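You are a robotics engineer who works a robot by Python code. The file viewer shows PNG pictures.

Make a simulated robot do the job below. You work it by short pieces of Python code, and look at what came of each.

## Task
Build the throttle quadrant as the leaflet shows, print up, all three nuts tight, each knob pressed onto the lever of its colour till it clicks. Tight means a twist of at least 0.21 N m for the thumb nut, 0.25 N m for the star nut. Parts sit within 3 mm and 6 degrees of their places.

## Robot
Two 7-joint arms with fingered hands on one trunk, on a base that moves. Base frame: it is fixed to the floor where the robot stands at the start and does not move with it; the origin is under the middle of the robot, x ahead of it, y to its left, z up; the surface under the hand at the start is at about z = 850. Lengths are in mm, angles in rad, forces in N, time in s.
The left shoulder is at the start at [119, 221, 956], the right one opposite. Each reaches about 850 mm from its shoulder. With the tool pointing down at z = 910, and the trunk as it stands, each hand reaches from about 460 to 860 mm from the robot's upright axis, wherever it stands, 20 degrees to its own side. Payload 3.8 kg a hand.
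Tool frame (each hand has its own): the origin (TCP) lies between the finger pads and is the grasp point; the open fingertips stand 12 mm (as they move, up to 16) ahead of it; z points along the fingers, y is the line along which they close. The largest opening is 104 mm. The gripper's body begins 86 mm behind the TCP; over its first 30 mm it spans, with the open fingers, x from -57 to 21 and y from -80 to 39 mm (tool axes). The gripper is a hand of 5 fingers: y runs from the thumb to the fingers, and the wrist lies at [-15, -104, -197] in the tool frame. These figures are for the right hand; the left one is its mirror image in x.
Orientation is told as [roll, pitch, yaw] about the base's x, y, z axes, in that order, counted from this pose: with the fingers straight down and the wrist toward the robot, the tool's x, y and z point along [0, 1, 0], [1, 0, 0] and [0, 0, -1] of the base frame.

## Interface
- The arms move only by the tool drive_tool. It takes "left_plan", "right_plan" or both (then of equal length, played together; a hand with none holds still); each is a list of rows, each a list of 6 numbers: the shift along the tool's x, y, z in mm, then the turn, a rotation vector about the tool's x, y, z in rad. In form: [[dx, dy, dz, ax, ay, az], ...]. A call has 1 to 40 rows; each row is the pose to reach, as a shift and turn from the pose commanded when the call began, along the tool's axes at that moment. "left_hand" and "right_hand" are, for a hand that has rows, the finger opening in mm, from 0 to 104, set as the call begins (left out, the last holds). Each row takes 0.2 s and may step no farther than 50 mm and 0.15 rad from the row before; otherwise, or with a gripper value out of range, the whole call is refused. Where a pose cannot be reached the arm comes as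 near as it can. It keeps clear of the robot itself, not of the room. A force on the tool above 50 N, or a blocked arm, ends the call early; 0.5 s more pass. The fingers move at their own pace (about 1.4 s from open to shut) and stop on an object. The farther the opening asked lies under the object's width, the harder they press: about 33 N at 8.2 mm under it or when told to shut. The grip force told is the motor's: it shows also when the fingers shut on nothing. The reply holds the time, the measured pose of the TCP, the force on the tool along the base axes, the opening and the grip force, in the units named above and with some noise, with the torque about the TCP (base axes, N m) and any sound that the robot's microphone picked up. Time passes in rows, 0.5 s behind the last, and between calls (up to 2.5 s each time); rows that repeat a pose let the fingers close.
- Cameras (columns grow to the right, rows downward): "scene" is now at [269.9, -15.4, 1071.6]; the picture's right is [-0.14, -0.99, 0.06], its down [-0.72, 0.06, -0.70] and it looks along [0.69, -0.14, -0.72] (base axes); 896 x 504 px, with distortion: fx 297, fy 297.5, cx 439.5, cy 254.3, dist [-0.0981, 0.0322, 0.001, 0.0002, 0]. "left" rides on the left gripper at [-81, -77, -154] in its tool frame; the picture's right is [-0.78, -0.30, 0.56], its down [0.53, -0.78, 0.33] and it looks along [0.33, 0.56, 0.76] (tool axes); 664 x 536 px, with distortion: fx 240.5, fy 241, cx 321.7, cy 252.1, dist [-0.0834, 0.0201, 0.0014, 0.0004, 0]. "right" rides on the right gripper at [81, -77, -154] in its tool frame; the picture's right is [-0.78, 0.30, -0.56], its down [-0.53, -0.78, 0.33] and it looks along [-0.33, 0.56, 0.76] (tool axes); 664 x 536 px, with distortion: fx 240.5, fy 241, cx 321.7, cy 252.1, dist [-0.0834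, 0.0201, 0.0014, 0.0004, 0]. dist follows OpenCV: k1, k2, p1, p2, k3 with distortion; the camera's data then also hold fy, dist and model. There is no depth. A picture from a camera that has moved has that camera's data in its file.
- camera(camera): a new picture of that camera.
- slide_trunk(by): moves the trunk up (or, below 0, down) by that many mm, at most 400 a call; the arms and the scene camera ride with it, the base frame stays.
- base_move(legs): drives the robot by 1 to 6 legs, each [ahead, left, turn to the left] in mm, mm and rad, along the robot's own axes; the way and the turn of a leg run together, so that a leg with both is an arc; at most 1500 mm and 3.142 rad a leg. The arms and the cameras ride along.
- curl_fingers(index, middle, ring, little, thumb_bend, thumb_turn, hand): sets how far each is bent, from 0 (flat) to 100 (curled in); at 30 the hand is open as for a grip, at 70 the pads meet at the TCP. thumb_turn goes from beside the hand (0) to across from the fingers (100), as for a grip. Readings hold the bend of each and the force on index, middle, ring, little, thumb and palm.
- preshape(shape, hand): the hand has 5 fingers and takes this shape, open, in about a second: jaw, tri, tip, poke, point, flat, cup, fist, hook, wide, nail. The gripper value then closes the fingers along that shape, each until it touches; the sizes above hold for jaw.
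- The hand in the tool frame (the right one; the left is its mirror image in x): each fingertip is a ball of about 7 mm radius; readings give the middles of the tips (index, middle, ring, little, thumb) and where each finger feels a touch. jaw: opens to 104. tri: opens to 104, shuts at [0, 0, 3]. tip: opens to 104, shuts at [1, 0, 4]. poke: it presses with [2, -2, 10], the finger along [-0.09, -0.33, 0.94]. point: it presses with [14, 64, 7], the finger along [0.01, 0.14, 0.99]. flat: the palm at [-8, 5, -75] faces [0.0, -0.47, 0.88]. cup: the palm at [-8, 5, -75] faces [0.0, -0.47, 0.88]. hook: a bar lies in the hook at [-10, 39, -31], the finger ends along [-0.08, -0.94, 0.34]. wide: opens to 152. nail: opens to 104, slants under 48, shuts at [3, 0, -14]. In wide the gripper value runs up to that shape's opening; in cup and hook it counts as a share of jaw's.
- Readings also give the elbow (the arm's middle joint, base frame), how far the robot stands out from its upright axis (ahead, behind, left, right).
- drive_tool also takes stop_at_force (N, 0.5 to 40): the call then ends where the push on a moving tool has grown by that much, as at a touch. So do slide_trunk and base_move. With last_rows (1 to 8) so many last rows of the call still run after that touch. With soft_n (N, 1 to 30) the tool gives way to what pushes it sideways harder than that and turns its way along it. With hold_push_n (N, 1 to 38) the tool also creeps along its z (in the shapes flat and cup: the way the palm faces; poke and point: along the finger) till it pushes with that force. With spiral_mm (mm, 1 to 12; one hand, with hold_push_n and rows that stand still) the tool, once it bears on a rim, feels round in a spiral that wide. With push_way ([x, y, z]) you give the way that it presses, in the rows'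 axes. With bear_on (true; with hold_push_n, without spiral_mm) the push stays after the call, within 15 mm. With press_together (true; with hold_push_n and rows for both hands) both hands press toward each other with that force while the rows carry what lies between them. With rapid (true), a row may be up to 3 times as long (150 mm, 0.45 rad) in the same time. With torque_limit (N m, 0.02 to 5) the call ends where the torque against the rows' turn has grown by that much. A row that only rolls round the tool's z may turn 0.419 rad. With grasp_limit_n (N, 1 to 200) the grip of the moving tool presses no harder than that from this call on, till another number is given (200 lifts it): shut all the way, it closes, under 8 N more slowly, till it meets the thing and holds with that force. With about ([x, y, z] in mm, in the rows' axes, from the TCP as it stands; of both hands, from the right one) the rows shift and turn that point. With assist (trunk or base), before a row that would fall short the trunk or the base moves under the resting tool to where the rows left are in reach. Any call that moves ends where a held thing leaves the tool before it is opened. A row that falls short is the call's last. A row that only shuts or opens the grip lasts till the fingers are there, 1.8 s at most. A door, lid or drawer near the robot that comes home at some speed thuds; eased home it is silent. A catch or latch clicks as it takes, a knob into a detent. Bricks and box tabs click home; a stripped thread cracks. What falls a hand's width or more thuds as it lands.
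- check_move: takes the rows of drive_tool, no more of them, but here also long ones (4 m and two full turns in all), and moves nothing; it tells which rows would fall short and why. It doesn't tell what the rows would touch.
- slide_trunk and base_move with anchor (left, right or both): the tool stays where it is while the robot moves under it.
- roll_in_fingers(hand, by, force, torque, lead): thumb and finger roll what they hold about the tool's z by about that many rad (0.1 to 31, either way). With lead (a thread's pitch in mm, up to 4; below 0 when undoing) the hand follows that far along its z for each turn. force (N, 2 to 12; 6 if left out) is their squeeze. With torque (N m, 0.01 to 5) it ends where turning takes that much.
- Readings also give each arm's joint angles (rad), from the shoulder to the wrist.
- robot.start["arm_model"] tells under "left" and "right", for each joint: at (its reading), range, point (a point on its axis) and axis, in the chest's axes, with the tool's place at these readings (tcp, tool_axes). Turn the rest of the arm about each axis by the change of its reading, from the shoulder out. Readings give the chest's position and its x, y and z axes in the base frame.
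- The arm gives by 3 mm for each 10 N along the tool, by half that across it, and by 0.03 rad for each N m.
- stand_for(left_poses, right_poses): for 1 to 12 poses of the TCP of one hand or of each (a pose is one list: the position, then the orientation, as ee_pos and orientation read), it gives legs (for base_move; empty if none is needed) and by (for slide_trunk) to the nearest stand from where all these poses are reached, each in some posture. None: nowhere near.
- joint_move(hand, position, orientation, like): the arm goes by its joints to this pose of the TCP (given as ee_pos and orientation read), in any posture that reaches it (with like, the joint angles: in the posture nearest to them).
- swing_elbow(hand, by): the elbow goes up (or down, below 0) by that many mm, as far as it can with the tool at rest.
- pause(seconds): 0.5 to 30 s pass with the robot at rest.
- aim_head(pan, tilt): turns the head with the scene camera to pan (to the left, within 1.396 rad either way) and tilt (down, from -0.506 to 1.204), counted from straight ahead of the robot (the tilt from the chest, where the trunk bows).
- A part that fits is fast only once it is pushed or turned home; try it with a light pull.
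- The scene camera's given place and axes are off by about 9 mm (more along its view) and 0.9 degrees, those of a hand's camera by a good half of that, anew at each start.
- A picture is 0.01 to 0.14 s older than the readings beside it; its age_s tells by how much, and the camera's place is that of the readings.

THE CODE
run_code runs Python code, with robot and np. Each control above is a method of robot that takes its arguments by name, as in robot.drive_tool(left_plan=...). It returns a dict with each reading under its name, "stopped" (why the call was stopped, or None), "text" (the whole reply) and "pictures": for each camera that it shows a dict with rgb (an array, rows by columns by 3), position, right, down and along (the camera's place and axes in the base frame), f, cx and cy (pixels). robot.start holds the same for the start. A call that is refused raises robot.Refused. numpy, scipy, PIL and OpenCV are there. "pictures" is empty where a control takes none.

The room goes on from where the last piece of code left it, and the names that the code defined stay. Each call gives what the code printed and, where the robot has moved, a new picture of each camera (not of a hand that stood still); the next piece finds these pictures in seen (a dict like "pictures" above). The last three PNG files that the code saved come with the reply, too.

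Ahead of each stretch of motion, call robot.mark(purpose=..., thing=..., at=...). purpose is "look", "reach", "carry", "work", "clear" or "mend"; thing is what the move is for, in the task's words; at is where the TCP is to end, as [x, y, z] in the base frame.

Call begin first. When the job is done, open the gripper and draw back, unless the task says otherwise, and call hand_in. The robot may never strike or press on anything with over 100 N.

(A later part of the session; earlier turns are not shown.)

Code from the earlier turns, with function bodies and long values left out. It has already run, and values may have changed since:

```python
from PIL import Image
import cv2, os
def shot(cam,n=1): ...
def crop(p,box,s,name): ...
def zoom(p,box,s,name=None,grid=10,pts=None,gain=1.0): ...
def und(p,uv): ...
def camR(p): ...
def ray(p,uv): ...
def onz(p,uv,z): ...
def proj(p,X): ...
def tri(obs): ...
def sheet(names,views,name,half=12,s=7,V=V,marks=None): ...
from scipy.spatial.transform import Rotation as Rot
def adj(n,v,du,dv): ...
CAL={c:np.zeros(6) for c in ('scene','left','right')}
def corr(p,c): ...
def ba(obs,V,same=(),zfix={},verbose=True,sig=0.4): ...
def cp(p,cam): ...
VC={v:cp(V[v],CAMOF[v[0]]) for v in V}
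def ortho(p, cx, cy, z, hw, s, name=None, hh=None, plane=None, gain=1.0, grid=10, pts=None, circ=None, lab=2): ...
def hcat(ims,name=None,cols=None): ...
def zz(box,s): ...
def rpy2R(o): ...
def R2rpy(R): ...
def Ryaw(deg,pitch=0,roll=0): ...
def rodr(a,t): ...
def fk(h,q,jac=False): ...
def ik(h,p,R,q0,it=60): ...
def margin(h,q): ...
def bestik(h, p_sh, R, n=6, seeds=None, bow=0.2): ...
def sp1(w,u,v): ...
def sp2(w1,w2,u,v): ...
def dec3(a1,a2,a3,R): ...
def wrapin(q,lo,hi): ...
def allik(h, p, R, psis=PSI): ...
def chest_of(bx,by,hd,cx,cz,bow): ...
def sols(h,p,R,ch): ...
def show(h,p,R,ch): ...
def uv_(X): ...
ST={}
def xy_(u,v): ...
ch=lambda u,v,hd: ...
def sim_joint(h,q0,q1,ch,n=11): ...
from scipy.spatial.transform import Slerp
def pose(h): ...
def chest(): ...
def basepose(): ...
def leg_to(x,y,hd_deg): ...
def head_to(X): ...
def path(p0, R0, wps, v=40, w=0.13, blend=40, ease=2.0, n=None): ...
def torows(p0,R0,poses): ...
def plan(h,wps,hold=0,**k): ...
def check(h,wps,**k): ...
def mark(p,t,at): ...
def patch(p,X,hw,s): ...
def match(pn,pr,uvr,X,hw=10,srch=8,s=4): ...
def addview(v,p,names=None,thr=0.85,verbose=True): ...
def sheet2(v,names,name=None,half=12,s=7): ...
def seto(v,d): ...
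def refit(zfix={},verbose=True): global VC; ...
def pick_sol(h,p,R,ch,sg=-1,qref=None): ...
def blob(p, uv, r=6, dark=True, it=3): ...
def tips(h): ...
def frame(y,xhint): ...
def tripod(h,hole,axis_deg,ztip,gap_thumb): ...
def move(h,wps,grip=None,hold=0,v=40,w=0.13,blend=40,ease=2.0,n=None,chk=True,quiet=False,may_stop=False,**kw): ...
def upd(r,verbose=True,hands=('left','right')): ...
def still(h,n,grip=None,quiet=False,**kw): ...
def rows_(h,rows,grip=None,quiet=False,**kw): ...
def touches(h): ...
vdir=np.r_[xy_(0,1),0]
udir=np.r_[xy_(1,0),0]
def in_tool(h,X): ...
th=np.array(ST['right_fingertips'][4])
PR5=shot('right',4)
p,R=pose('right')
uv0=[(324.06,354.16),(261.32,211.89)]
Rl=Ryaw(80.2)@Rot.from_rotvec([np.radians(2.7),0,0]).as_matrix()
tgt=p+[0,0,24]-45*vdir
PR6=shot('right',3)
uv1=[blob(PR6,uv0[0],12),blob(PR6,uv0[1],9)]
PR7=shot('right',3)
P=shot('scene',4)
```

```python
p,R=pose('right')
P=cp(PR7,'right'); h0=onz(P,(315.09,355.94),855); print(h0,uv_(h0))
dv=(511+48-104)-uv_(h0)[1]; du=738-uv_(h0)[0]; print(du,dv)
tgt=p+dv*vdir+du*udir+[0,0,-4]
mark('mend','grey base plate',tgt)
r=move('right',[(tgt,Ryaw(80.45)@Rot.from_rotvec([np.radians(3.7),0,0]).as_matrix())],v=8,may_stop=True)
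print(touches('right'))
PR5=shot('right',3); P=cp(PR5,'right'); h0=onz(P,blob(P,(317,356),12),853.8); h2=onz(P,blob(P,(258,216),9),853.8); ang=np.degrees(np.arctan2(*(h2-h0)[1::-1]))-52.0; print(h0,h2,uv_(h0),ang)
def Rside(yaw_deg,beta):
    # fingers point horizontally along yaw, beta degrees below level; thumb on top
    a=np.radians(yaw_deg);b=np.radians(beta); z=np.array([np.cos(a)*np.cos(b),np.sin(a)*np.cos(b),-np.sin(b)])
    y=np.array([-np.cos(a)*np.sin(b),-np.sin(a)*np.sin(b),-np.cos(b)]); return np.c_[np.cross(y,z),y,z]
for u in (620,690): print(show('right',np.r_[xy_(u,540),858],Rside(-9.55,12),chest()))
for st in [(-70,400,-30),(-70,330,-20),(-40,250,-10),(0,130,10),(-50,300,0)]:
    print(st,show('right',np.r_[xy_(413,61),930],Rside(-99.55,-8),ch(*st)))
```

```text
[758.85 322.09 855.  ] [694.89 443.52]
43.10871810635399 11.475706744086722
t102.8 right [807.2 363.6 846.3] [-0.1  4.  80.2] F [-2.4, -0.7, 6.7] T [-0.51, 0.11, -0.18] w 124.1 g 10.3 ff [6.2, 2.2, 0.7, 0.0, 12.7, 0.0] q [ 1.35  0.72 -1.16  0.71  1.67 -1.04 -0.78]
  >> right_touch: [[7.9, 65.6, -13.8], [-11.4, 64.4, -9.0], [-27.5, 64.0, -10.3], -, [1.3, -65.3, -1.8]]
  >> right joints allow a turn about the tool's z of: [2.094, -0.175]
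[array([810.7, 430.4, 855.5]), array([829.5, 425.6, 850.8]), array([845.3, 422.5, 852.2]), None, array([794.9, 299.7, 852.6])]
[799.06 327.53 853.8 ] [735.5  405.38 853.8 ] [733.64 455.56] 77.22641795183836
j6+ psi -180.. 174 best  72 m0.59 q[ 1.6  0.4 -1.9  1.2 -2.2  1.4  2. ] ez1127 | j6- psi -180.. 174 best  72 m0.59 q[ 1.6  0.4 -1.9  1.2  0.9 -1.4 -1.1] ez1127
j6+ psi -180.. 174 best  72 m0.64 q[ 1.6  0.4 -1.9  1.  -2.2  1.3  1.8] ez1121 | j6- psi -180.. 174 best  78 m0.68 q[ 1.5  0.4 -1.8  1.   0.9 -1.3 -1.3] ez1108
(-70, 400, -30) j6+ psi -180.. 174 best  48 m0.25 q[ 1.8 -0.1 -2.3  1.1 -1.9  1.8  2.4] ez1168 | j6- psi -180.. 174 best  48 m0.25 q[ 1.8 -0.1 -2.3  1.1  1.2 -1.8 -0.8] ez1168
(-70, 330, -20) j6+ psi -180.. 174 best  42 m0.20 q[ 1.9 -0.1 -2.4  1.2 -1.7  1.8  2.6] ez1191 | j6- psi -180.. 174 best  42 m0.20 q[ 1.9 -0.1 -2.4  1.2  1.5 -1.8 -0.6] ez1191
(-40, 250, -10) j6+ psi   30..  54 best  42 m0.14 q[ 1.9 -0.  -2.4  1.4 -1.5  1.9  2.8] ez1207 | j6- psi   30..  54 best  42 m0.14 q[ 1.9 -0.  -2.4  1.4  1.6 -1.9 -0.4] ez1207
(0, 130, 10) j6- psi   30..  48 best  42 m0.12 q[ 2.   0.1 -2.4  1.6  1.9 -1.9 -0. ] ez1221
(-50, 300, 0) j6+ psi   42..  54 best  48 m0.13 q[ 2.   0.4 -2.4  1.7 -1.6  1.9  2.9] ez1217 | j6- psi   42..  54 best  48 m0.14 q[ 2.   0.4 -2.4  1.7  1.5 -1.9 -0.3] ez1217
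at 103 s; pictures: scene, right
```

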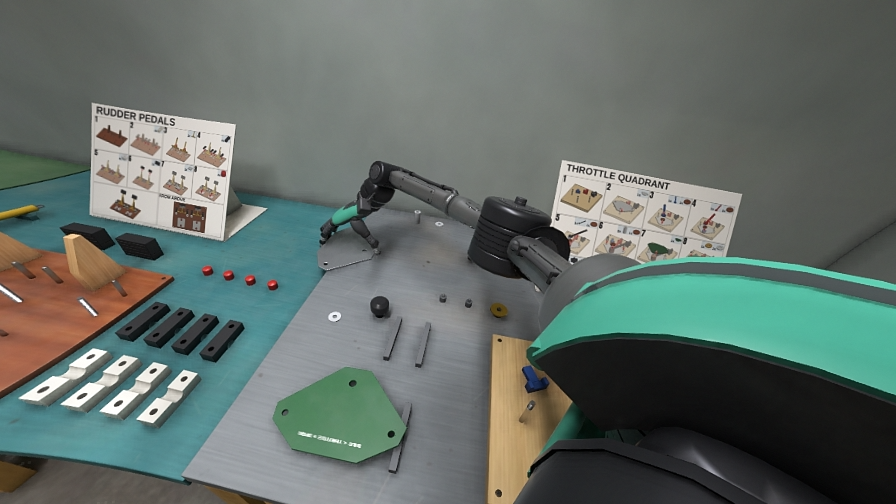

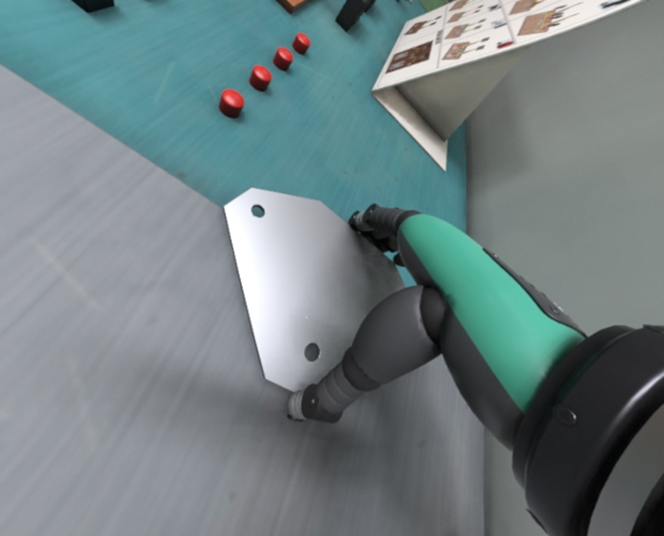

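```python
BASE=np.array([(250,0),(248,60),(230,170),(200,235),(150,305),(88,275),(-326,110),(-326,-110),(88,-275),(150,-305),(200,-235),(230,-170),(248,-60)],float)
LEGS=[(255,432),(255,480),(310,432),(255,547),(255,595),(310,595),(280,-379),(280,-430),(335,-379),(600,432),(600,-379)]
def base_clear(u,v,hd_world):
    a=np.radians(hd_world+9.55); Rm=np.array([[np.cos(a),-np.sin(a)],[np.sin(a),np.cos(a)]])
    poly=(BASE@Rm.T+[u,v]).astype(np.float32)
    return min(-cv2.pointPolygonTest(poly,(float(x),float(y)),True) for x,y in LEGS)
def best_margin(h,p,R,c,psis=np.radians(np.arange(24,130,6))):
    L=[x for x in allik(h,c[1].T@(np.array(p,float)-c[0]),c[1].T@R,psis) if x[1][5]<0 and x[1][2]<0 and x[1][0]>0.5]
    if not L: return -1,None
    b=max(L,key=lambda x:margin(h,x[1]).min()); return margin(h,b[1]).min(),b[1]
res=[]
for tr,(cx,cz,bow) in {170:(6,1165,.126),300:(-31,1298,0),390:(-31,1388,0)}.items():
    for u in (-100,-50,0,50):
        for v in (100,200,300,400,500):
            for hd in (-55,-40,-25,-10,5):
                cl=base_clear(u,v,hd)
                if cl<35: continue
                m,q=best_margin('right',np.r_[xy_(413,61),925],Rside(-96,-6),chest_of(*xy_(u,v),hd,cx,cz,bow))
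                res.append((round(m,2),tr,u,v,hd,round(cl),q))
for tr in (170,300,390):
    for x in sorted([x for x in res if x[1]==tr],key=lambda x:-x[0])[:6]: print(x)
```

```text
(np.float64(0.34), 170, -100, 500, -25, 88, array([ 1.73,  0.28, -2.14,  1.16,  0.98, -1.67, -0.91]))
(np.float64(0.29), 170, -50, 500, -25, 39, array([ 1.87,  0.36, -2.28,  1.45,  1.07, -1.68, -0.75]))
(np.float64(0.28), 170, -100, 400, -25, 90, array([ 1.8 ,  0.  , -2.29,  1.1 ,  1.25, -1.7 , -0.79]))
(np.float64(0.28), 170, -100, 500, -10, 106, array([ 1.86,  0.68, -2.27,  1.49,  1.  , -1.72, -0.75]))
(np.float64(0.27), 170, -50, 400, -25, 40, array([ 1.89,  0.11, -2.3 ,  1.4 ,  1.27, -1.74, -0.62]))
(np.float64(0.25), 170, -100, 500, -40, 64, array([ 1.4 , -0.15, -1.54,  0.63,  0.34, -1.65, -1.3 ]))
(np.float64(0.48), 300, -100, 500, -10, 106, array([ 1.25,  0.44, -2.03,  0.89,  0.81, -1.53, -0.83]))
(np.float64(0.47), 300, -50, 500, -25, 39, array([ 1.23,  0.19, -2.  ,  0.83,  0.71, -1.53, -0.9 ]))
(np.float64(0.43), 300, -100, 500, 5, 93, array([ 1.32,  0.86, -2.12,  1.26,  0.86, -1.58, -0.64]))
(np.float64(0.38), 300, -100, 400, -10, 106, array([ 1.3 ,  0.2 , -2.19,  0.82,  1.03, -1.6 , -0.74]))
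(np.float64(0.38), 300, -50, 500, -10, 56, array([ 1.3 ,  0.6 , -2.08,  1.22,  0.79, -1.62, -0.69]))
(np.float64(0.37), 300, -50, 400, -25, 40, array([ 1.22, -0.02, -2.06,  0.76,  0.82, -1.64, -0.82]))
(np.float64(0.59), 390, -100, 500, 5, 93, array([ 1.02,  0.64, -1.97,  0.84,  0.81, -1.42, -0.67]))
(np.float64(0.55), 390, -50, 500, -10, 56, array([ 1.05,  0.39, -2.02,  0.79,  0.74, -1.44, -0.71]))
(np.float64(0.5), 390, -50, 500, 5, 43, array([ 1.04,  0.79, -2.01,  1.15,  0.77, -1.51, -0.52]))
(np.float64(0.47), 390, -100, 400, 5, 104, array([ 1.08,  0.43, -2.09,  0.79,  0.97, -1.52, -0.6 ]))
(np.float64(0.45), 390, -50, 400, -10, 56, array([ 1.07,  0.17, -2.12,  0.71,  0.89, -1.54, -0.65]))
(np.float64(0.43), 390, -100, 300, 5, 128, array([ 1.02,  0.12, -2.07,  0.47,  1.02, -1.58, -0.66]))
at 103 s; pictures: none, as the robot has not moved
```

```python
p,R=pose('right')
mark('mend','grey base plate',p+[0,0,70]-40*udir)
r=move('right',[(p+[0,0,3],R)],grip=146,v=2,hold=1,quiet=True,may_stop=True)
p,R=pose('right')
r=move('right',[(p+[0,0,30],R),(p+[0,0,70]-40*udir,Ryaw(72))],v=20,w=0.08)
PR5=shot('right',4); P=cp(PR5,'right')
ortho(P,805,370,853.8,100,4,'b.png',hh=120,pts=[xy_(u,511) for u in range(580,900,10)])
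```

```text
t107.1 right [769.3 370.3 916.9] [-0.2 -0.3 72.4] F [-0.4, 0.9, 0.5] T [-0.03, -0.03, 0.0] w 146.8 g 0.0 ff [0.0, 0.0, 0.0, 0.0, 0.1, 0.0] q [ 1.35  0.96 -1.16  1.24  1.52 -0.99 -0.3 ]
  >> right joints allow a turn about the tool's z of: [2.269, -0.698]
at 107 s; pictures: scene, right, b.png
```

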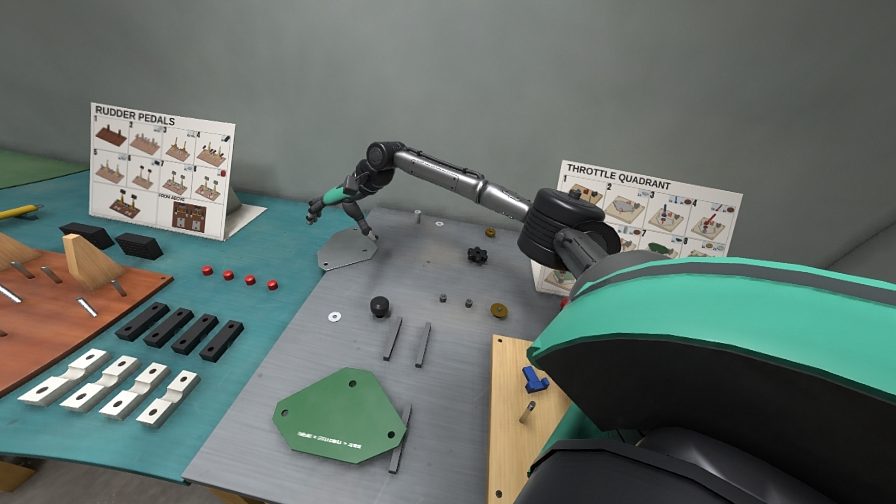

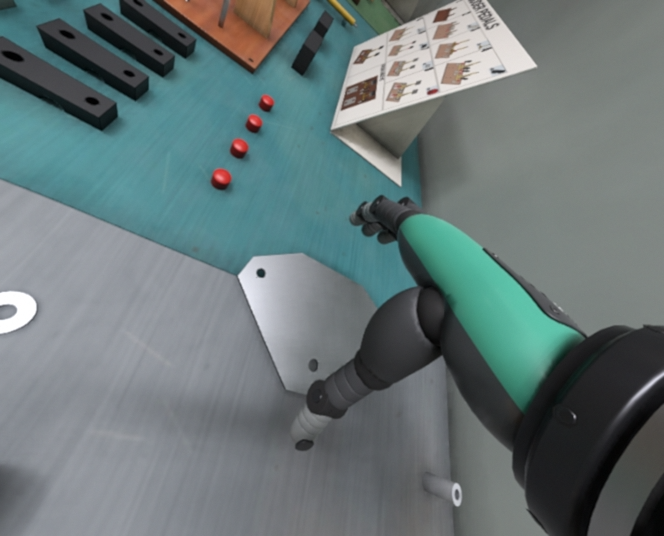

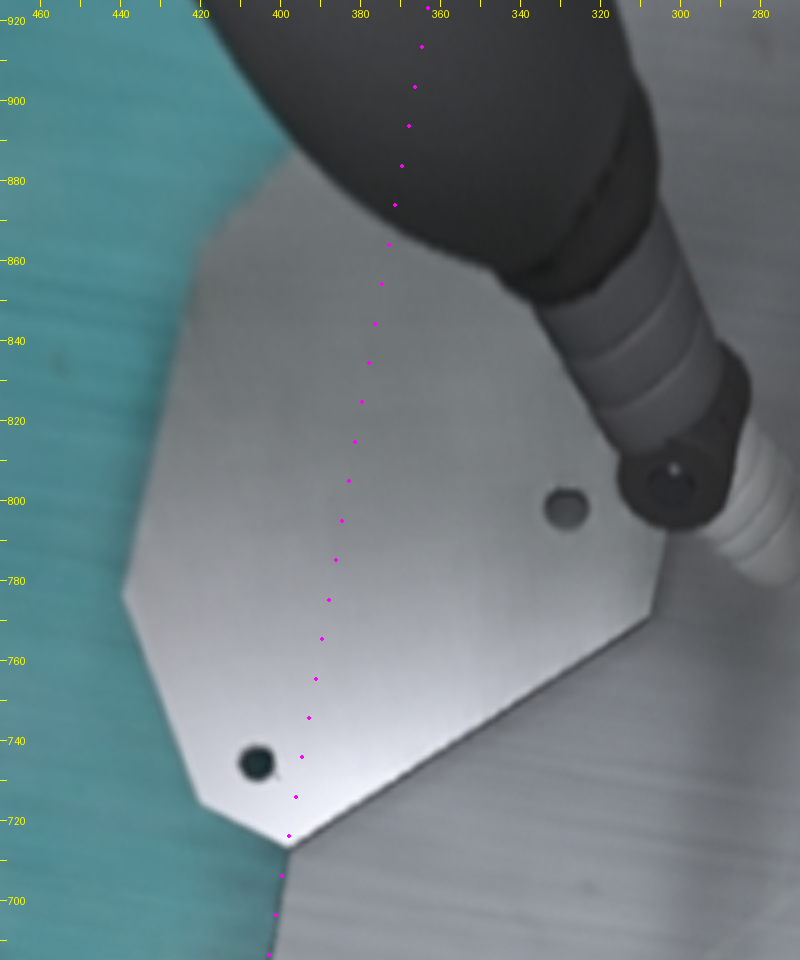

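```python
h0=onz(P,blob(P,(313.5,365),9),853.8); h2=onz(P,blob(P,(261,273),7),853.8); ang=np.degrees(np.arctan2(*(h2-h0)[1::-1]))-52.0; print(h0,h2,uv_(h0),ang)
X,res=tri([(P,(221,177)),(VC['S5'],(272.3,284))]); print('cap',X,uv_(X),res)
axd=np.array([np.cos(np.radians(ang)),np.sin(np.radians(ang)),0]); lxd=np.cross([0,0,1],axd)
pin=h0+86*axd+44*lxd; pin[2]=852; print('pinch',pin,uv_(pin))
yawS=-7.5; fd=np.array([np.cos(np.radians(yawS)),np.sin(np.radians(yawS)),0])
pre=pin-78*fd; pre[2]=885
p,R=pose('right')
mid=(p+pre)/2; mid[2]=945
Rmid=Slerp([0,1],Rot.from_matrix([R,Rside(yawS,25)]))(0.6).as_matrix()
wps=[(mid,Rmid),(pre+[0,0,25],Rside(yawS,25)),(pre,Rside(yawS,22))]
check('right',wps)
for pp,RR in path(p,R,wps)[::2]: print(uv_(pp).round(0),pp[2].round(0),'lowest',min((pp+RR@np.array(q))[2] for q in [(-58,74,11),(24,74,11),(-58,-68,0),(24,-68,0),(-58,45,-100),(81,-77,-154)]).round(0))
```

```text
[797.79 328.26 853.8 ] [734.04 405.59 853.8 ] [732.27 456.07] 77.50095563913413
cap [678.47 509.38 833.45] [584.56 614.89] [array([-0. ,  0.1]), array([-0., -0.])]
pinch [773.45 421.74 852.  ] [692.76 544.22]
18 rows: every row is in reach
right fingertips at the last pose, as now bent (base frame): [[655.0, 432.0, 817.0], [659.0, 449.0, 815.0], [657.0, 465.0, 816.0], [641.0, 486.0, 828.0], [714.0, 431.0, 965.0]]
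[696. 493.] 918.0 lowest 906.0
[688. 498.] 923.0 lowest 901.0
[679. 503.] 929.0 lowest 895.0
[670. 509.] 935.0 lowest 890.0
[661. 514.] 941.0 lowest 886.0
[651. 520.] 940.0 lowest 877.0
[637. 528.] 929.0 lowest 860.0
[624. 536.] 918.0 lowest 846.0
[615. 541.] 895.0 lowest 823.0
at 107 s; pictures: scene
```

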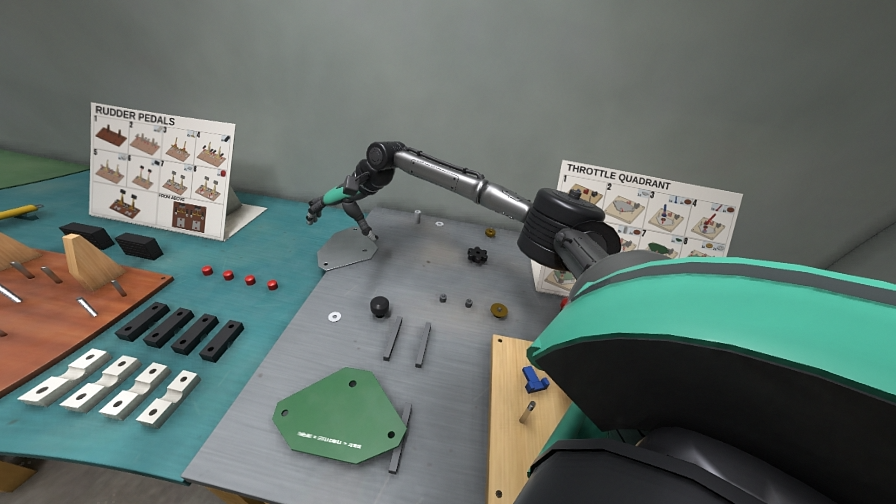

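```python
mark('reach','grey base plate',pre)
r=upd(robot.preshape(shape='jaw',hand='right'),False)
r=move('right',wps,grip=30,grasp_limit_n=200)
print(ST['right_fingertips']); print(uv_(tips('right')),tips('right')[:,2])
PR5=shot('right',4)
P=shot('scene',4); zoom(P,(200,150,420,340),5,'a.png',gain=1.5)
zoom(PR5,(150,130,480,450),3,'b.png',gain=1.2)
```

```text
t112.0 right [696.9 434.2 884.6] [  0.6  68.2 172.6] F [0.6, 0.6, 0.5] T [0.0, -0.01, 0.0] w 30.4 g 0.1 ff [0.0, 0.1, 0.0, 0.0, 0.0, 0.0] q [ 1.59  0.48 -1.7   1.28  0.99 -1.48 -1.33]
  >> right joints allow a turn about the tool's z of: [4.363, -1.396]
[[5.0, 22.5, 4.2], [-11.6, 22.3, 4.9], [-27.6, 22.8, 0.1], [-42.1, 24.1, -11.7], [0.3, -22.2, 2.4]]
[[610.89 538.59]
 [611.15 555.2 ]
 [606.06 571.07]
 [594.22 585.26]
 [625.69 543.88]] [862.17 862.03 863.28 866.4  904.32]
at 112 s; pictures: scene, right, a.png, b.png
```

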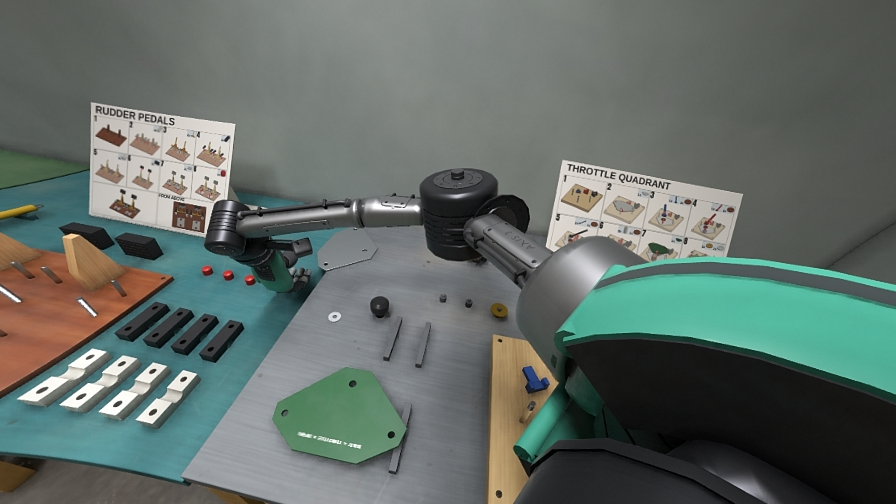

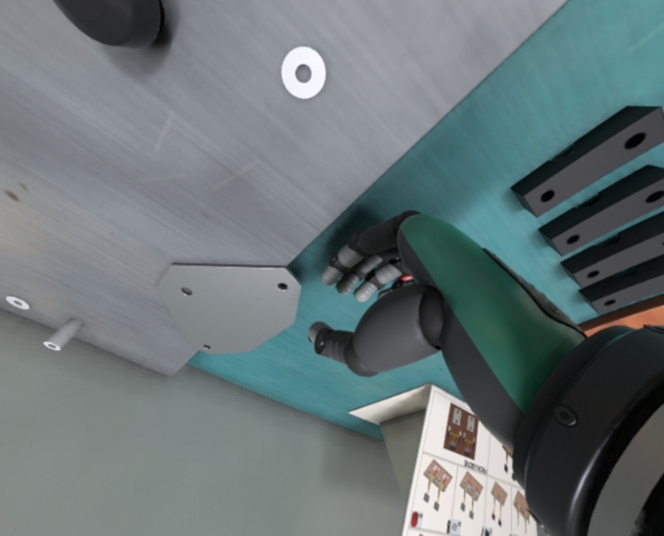

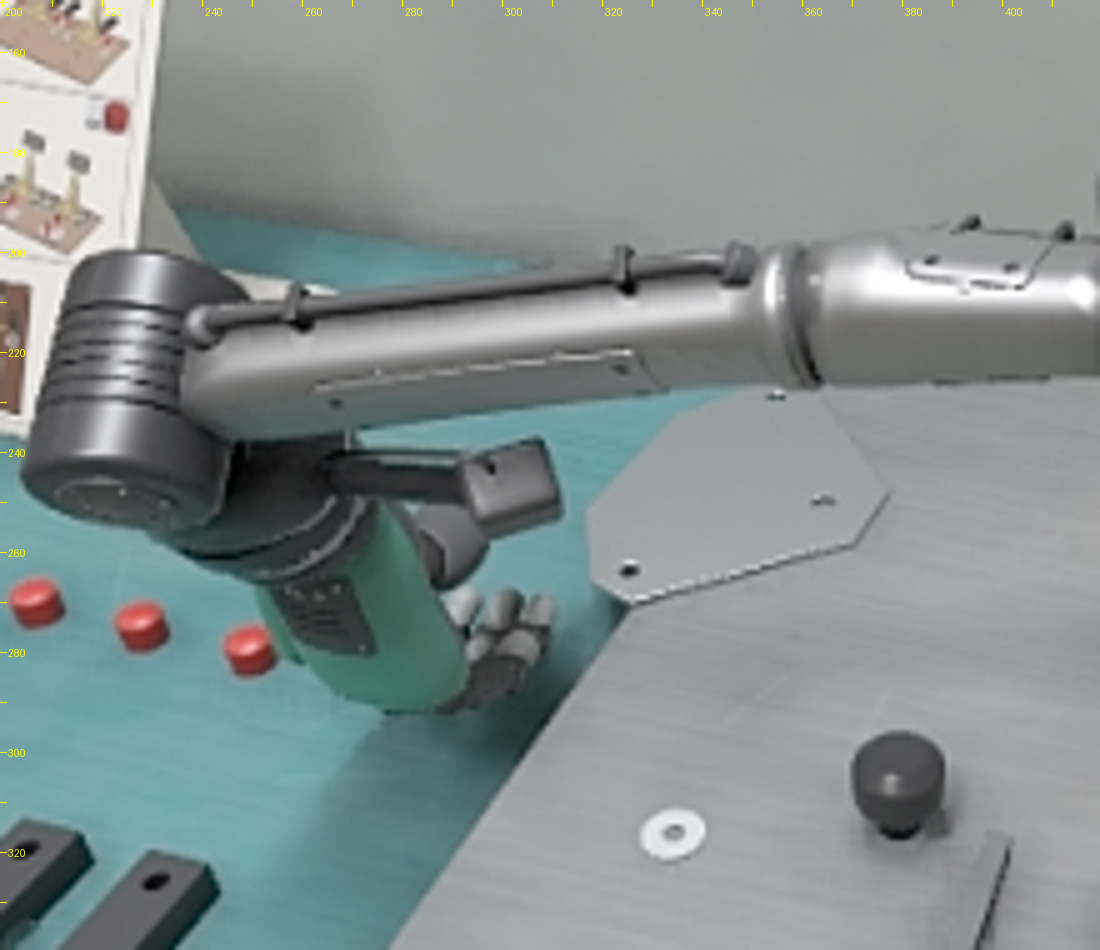

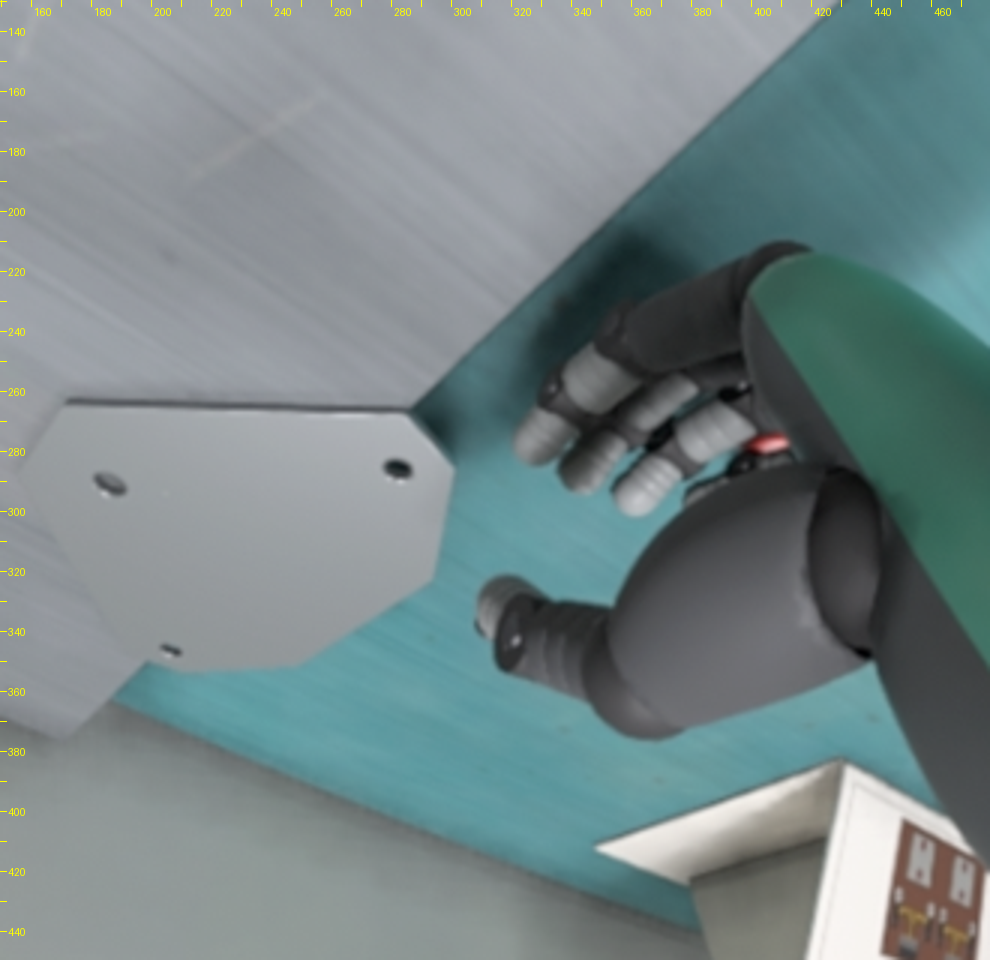

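```python
a1=pin-58*fd; a1[2]=862; a2=pin.copy(); a2[2]=861
mark('reach','grey base plate',a2)
r=move('right',[(a1,Rside(yawS,18)),(a2,Rside(yawS,13))],v=6,w=0.03,blend=8,stop_at_force=3)
print(uv_(tips('right')),tips('right')[:,2],touches('right'))
PR5=shot('right',4)
P=shot('scene',4); zoom(P,(260,190,400,300),7,'a.png',gain=1.5)
zoom(PR5,(150,170,450,400),3,'b.png',gain=1.2)
```

```text
t114.4 right [719.8 427.  863.5] [ -1.2  72.1 171.6] F [0.3, -0.7, 1.7] T [0.03, 0.1, -0.01] w 29.8 g 0.0 ff [0.0, 1.5, 0.0, 0.0, 0.0, 0.0] q [ 1.55  0.48 -1.74  1.23  0.9  -1.41 -1.32]
  >> right_touch: [-, [-10.8, 56.3, -30.4], -, -, -]
  >> right joints allow a turn about the tool's z of: [3.665, -1.047]
  >> stopped in row 8 (right hand): the force on the tool changed by as much as was asked; the commanded pose now lies on the row's line, as far along as the tool got
[[636.28 535.54]
 [635.9  551.53]
 [630.98 567.94]
 [618.78 581.95]
 [648.08 540.44]] [840.76 842.36 841.95 844.42 883.89] [None, array([675.4, 443.8, 819.3]), None, None, None]
at 114 s; pictures: scene, right, a.png, b.png
```

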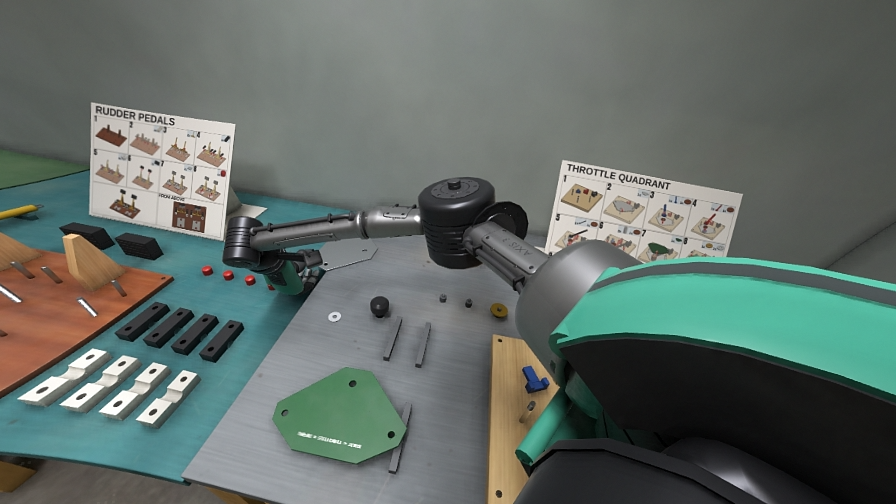

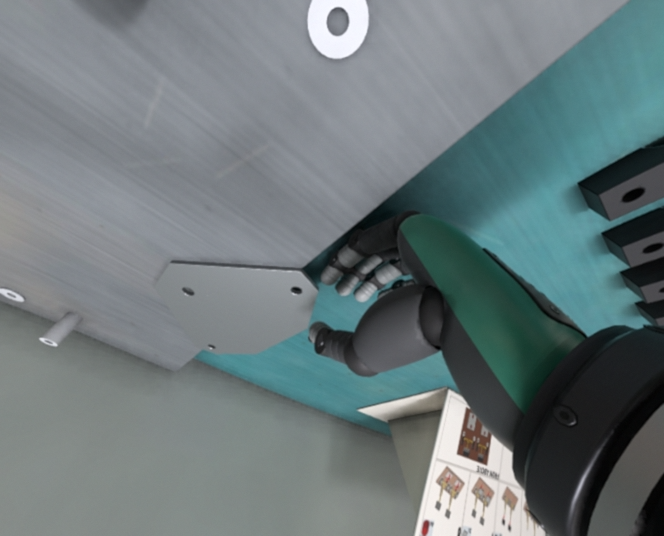

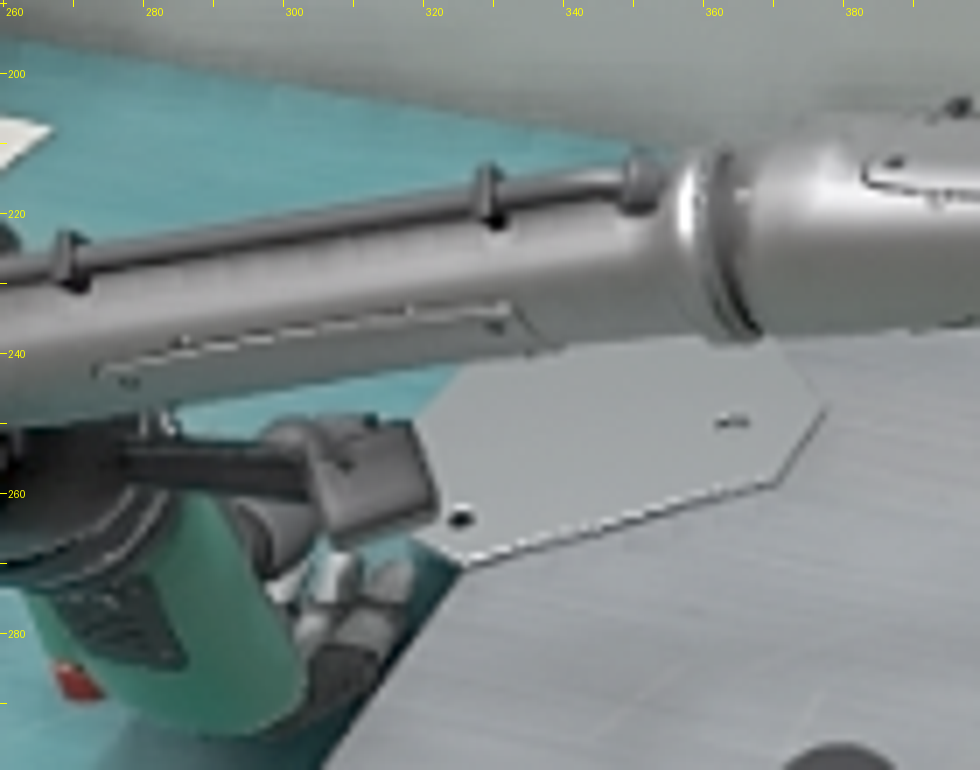

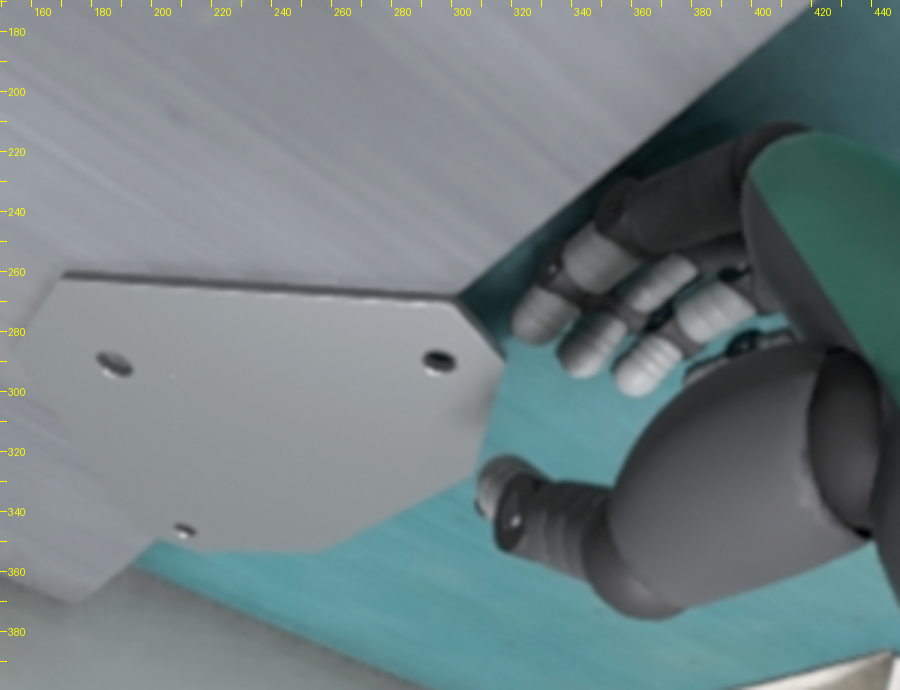

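```python
p,R=pose('right')
a1=p+3*fd; a1[2]=861.5; a2=pin+3*fd; a2[2]=861
mark('reach','grey base plate',a2)
r=move('right',[(a1+[0,0,2],Rside(yawS,22)),(a1+3*fd,Rside(yawS,25)),(a2,Rside(yawS,25))],v=6,w=0.04,blend=3,stop_at_force=4)
print(uv_(tips('right')),tips('right')[:,2],touches('right'))
PR5=shot('right',4)
P=shot('scene',4); zoom(P,(260,190,400,300),7,'a.png',gain=1.5)
zoom(PR5,(150,170,450,400),3,'b.png',gain=1.2)
```

```text
t117.8 right [776.2 422.5 858.4] [  0.9  65.3 173.1] F [-0.4, -0.1, 0.1] T [-0.01, -0.02, -0.01] w 31.2 g 0.2 ff [0.5, 0.0, 0.1, 0.1, 0.0, 0.0] q [ 1.53  0.44 -1.66  0.94  1.03 -1.32 -1.6 ]
  >> right_touch: [[10.6, 27.9, -38.4], -, -, -, -]
  >> right joints allow a turn about the tool's z of: [3.665, -0.524]
[[689.92 540.1 ]
 [688.84 556.78]
 [685.01 572.57]
 [673.28 586.72]
 [706.82 545.62]] [836.24 836.16 837.48 841.14 877.56] [array([728.6, 418.2, 849.2]), None, None, None, None]
at 118 s; pictures: scene, right, a.png, b.png
```

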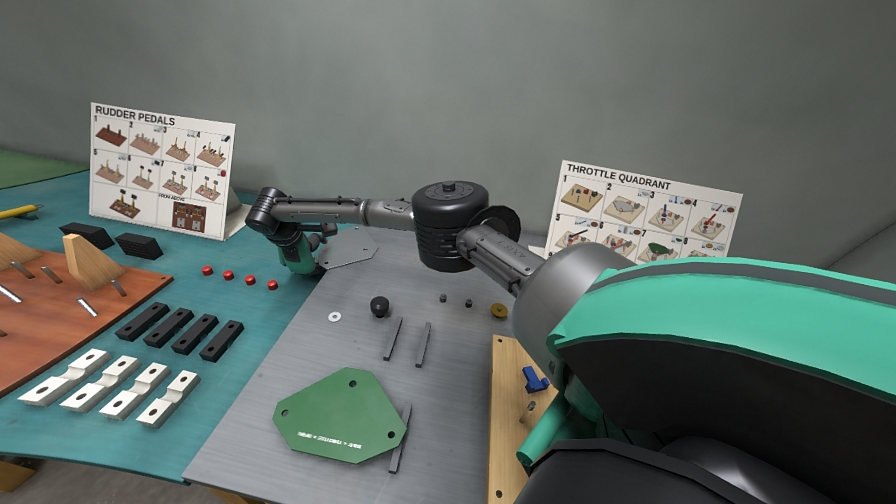

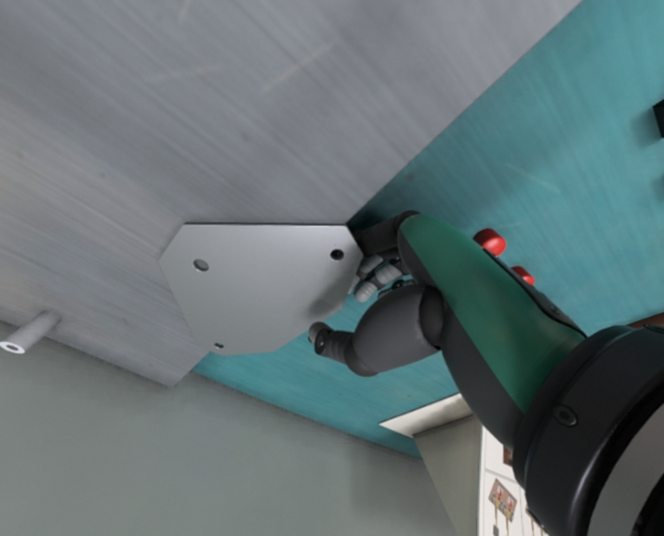

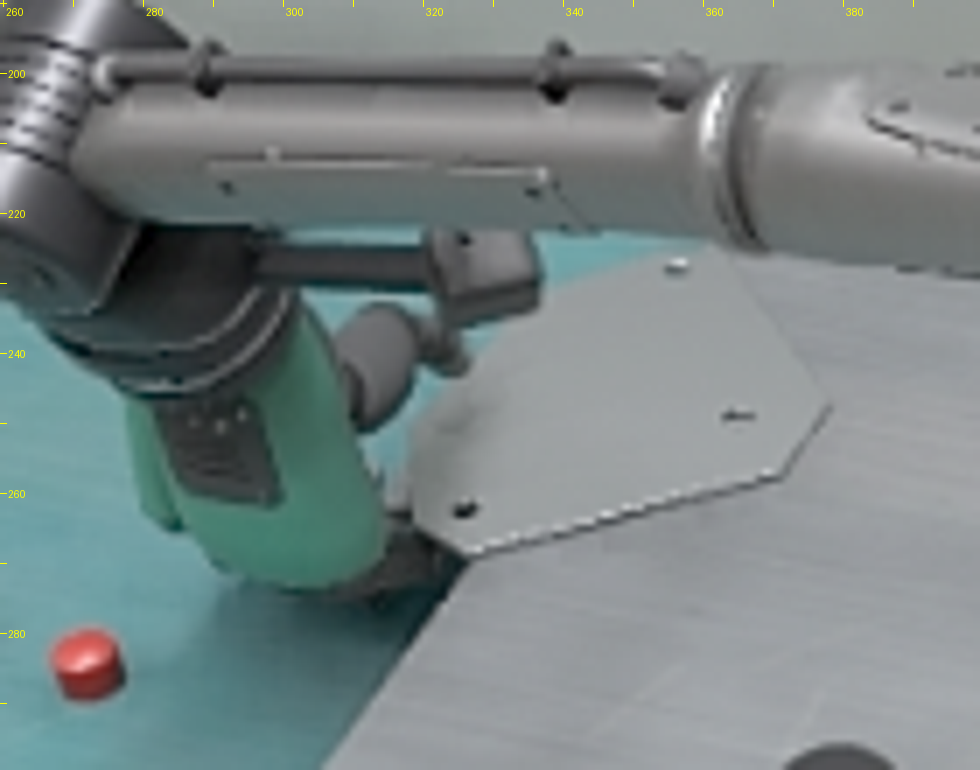

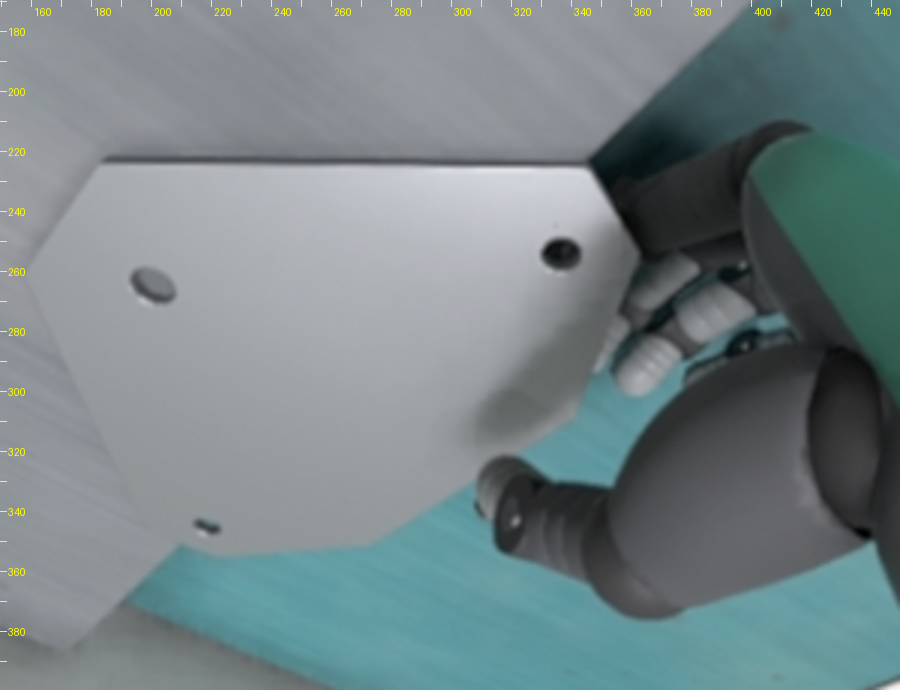

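```python
import inspect, time
print(CAL)
print('pin',pin,'fd',fd)
pr=shot('right',3); ps=shot('scene',3)
Image.fromarray(pr['rgb']).resize((1328,1072)).save('a.png'); Image.fromarray(ps['rgb']).resize((1792,1008)).save('b.png')
```

```text
{'scene': array([-0.48,  4.64, -6.73, -0.  ,  0.01, -0.01]), 'left': array([ 3.12, -1.91,  6.31, -0.01,  0.01,  0.  ]), 'right': array([-5.85, -4.83,  8.52, -0.  ,  0.  ,  0.  ])}
pin [773.45 421.74 852.  ] fd [ 0.99 -0.13  0.  ]
at 118 s; pictures: a.png, b.png
```

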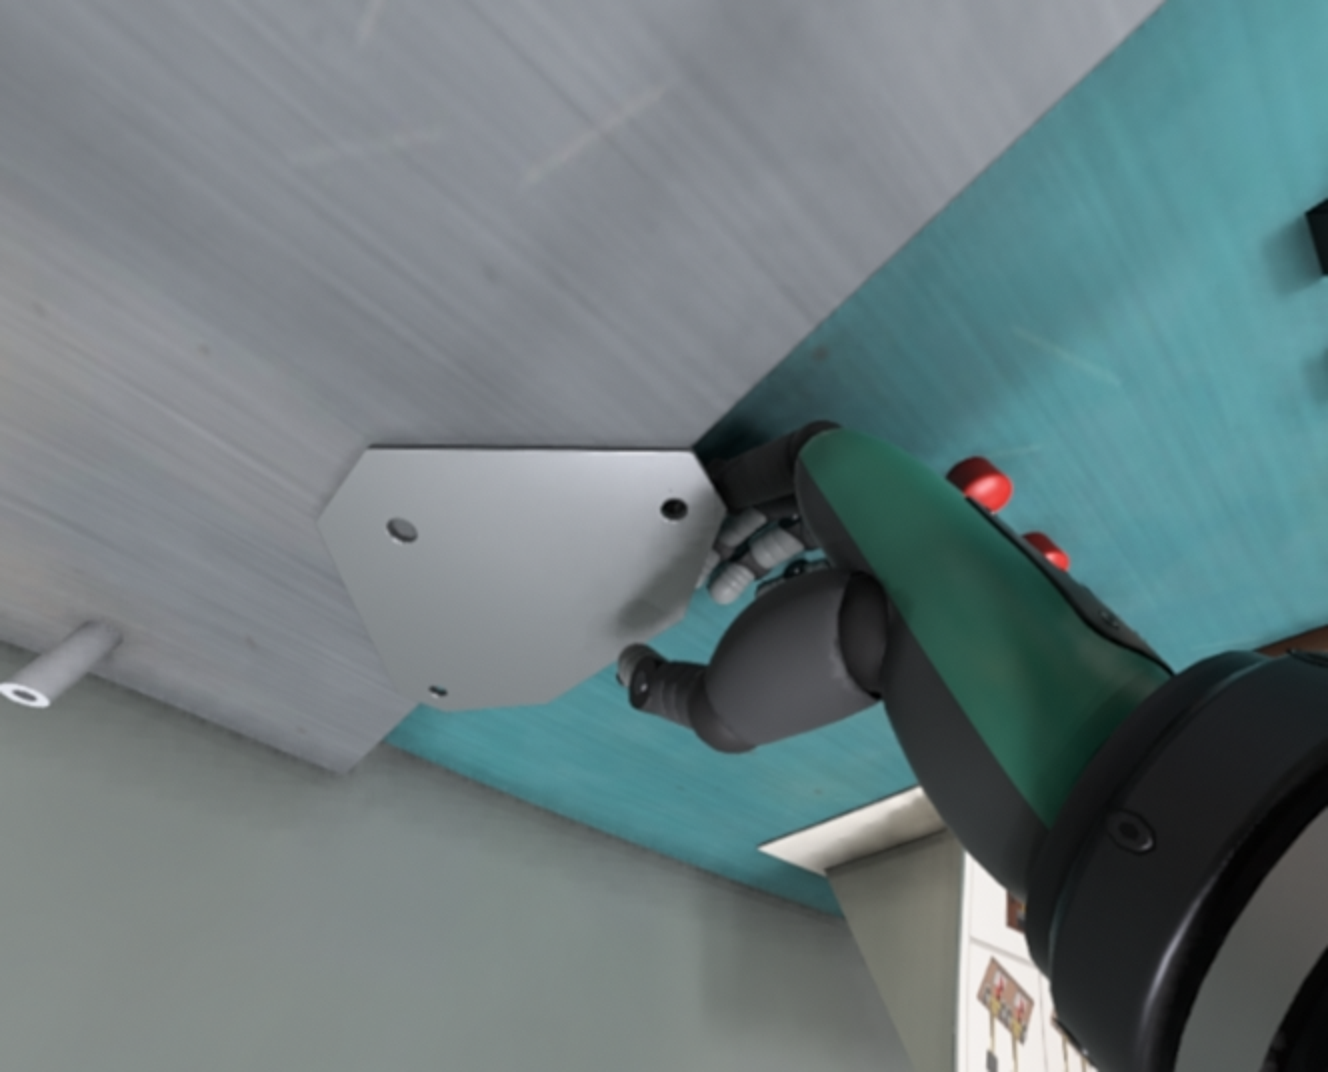

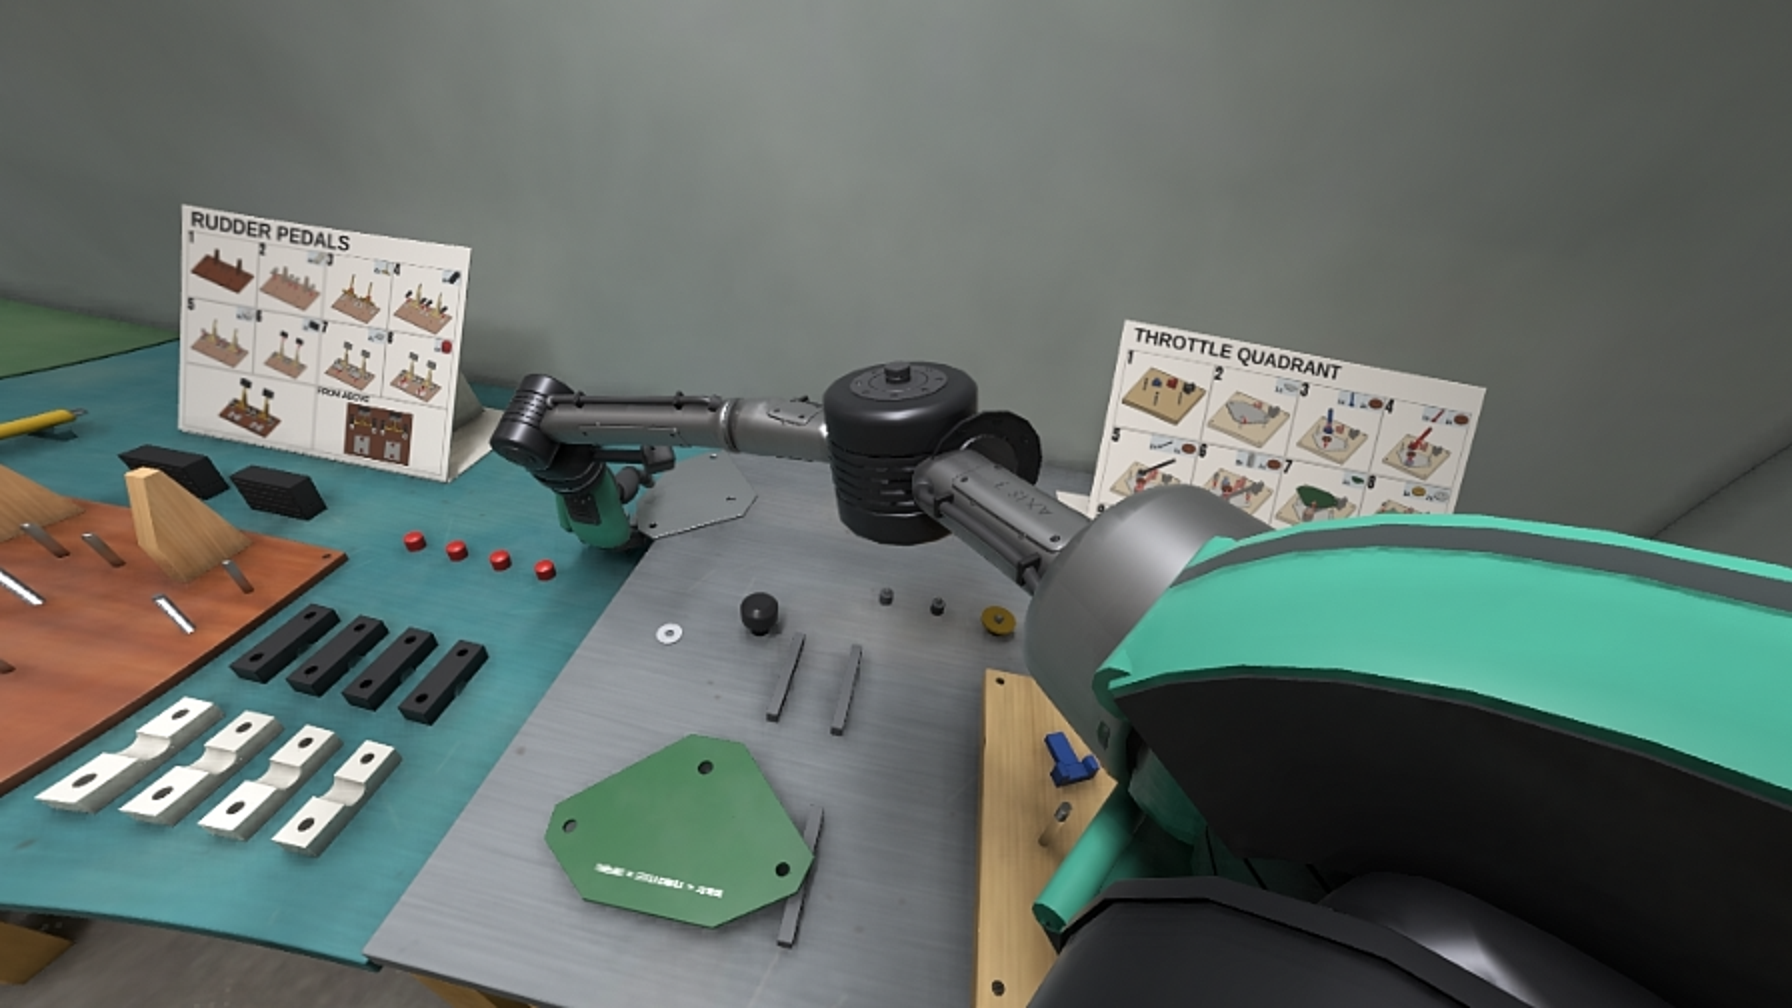

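```python
c=cp(pr,'right')
H=[blob(c,(200.3,264.7),9),blob(c,(336.7,254.3),8),blob(c,(218.3,345.3),5)]
print(H)
X=onz(c,np.array(H),854.); print(X, np.linalg.norm(X[0]-X[1]),np.linalg.norm(X[0]-X[2]),np.linalg.norm(X[1]-X[2]))
PH=np.array([[0,0],[62,79.],[62,-79.]])
def fit2(A,B):
    ca,cb=A.mean(0),B.mean(0); a=A-ca;b=B-cb
    th=np.arctan2((a[:,0]*b[:,1]-a[:,1]*b[:,0]).sum(),(a*b).sum()); Rm=np.array([[np.cos(th),-np.sin(th)],[np.sin(th),np.cos(th)]])
    t=cb-Rm@ca; return t,th,Rm,B-(A@Rm.T+t)
t,th,Rm,res=fit2(PH,X[:,:2]); print(t,np.degrees(th),res)
T=tips('right'); print(T); print('tips in plate coords',(T[:,:2]-t)@Rm)
print('uv of tips',[np.round(uv_(x),1) for x in T])
print(touches('right'))
```

```text
[(np.float64(200.46), np.float64(264.97)), (np.float64(336.57), np.float64(254.06)), (np.float64(218.75), np.float64(345.1))]
[[799.88 327.88 854.  ]
 [738.51 404.66 854.  ]
 [888.87 369.02 854.  ]] 98.29871915518713 98.03850814750352 154.53185076258129
[799.57 326.96] 76.69322470694746 [[ 0.31  0.92]
 [ 1.54 -0.82]
 [-1.85 -0.09]]
[[769.96 418.16 836.24]
 [771.66 434.78 836.16]
 [770.51 450.99 837.48]
 [761.29 466.89 841.14]
 [787.54 420.79 877.56]]
tips in plate coords [[ 81.93  49.81]
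 [ 98.5   51.98]
 [114.    56.83]
 [127.36  69.46]
 [ 88.53  33.3 ]]
uv of tips [array([689.9, 540.1]), array([688.8, 556.8]), array([685. , 572.6]), array([673.3, 586.7]), array([706.8, 545.6])]
[array([728.6, 418.2, 849.2]), None, None, None, None]
at 118 s; pictures: none, as the robot has not moved
```

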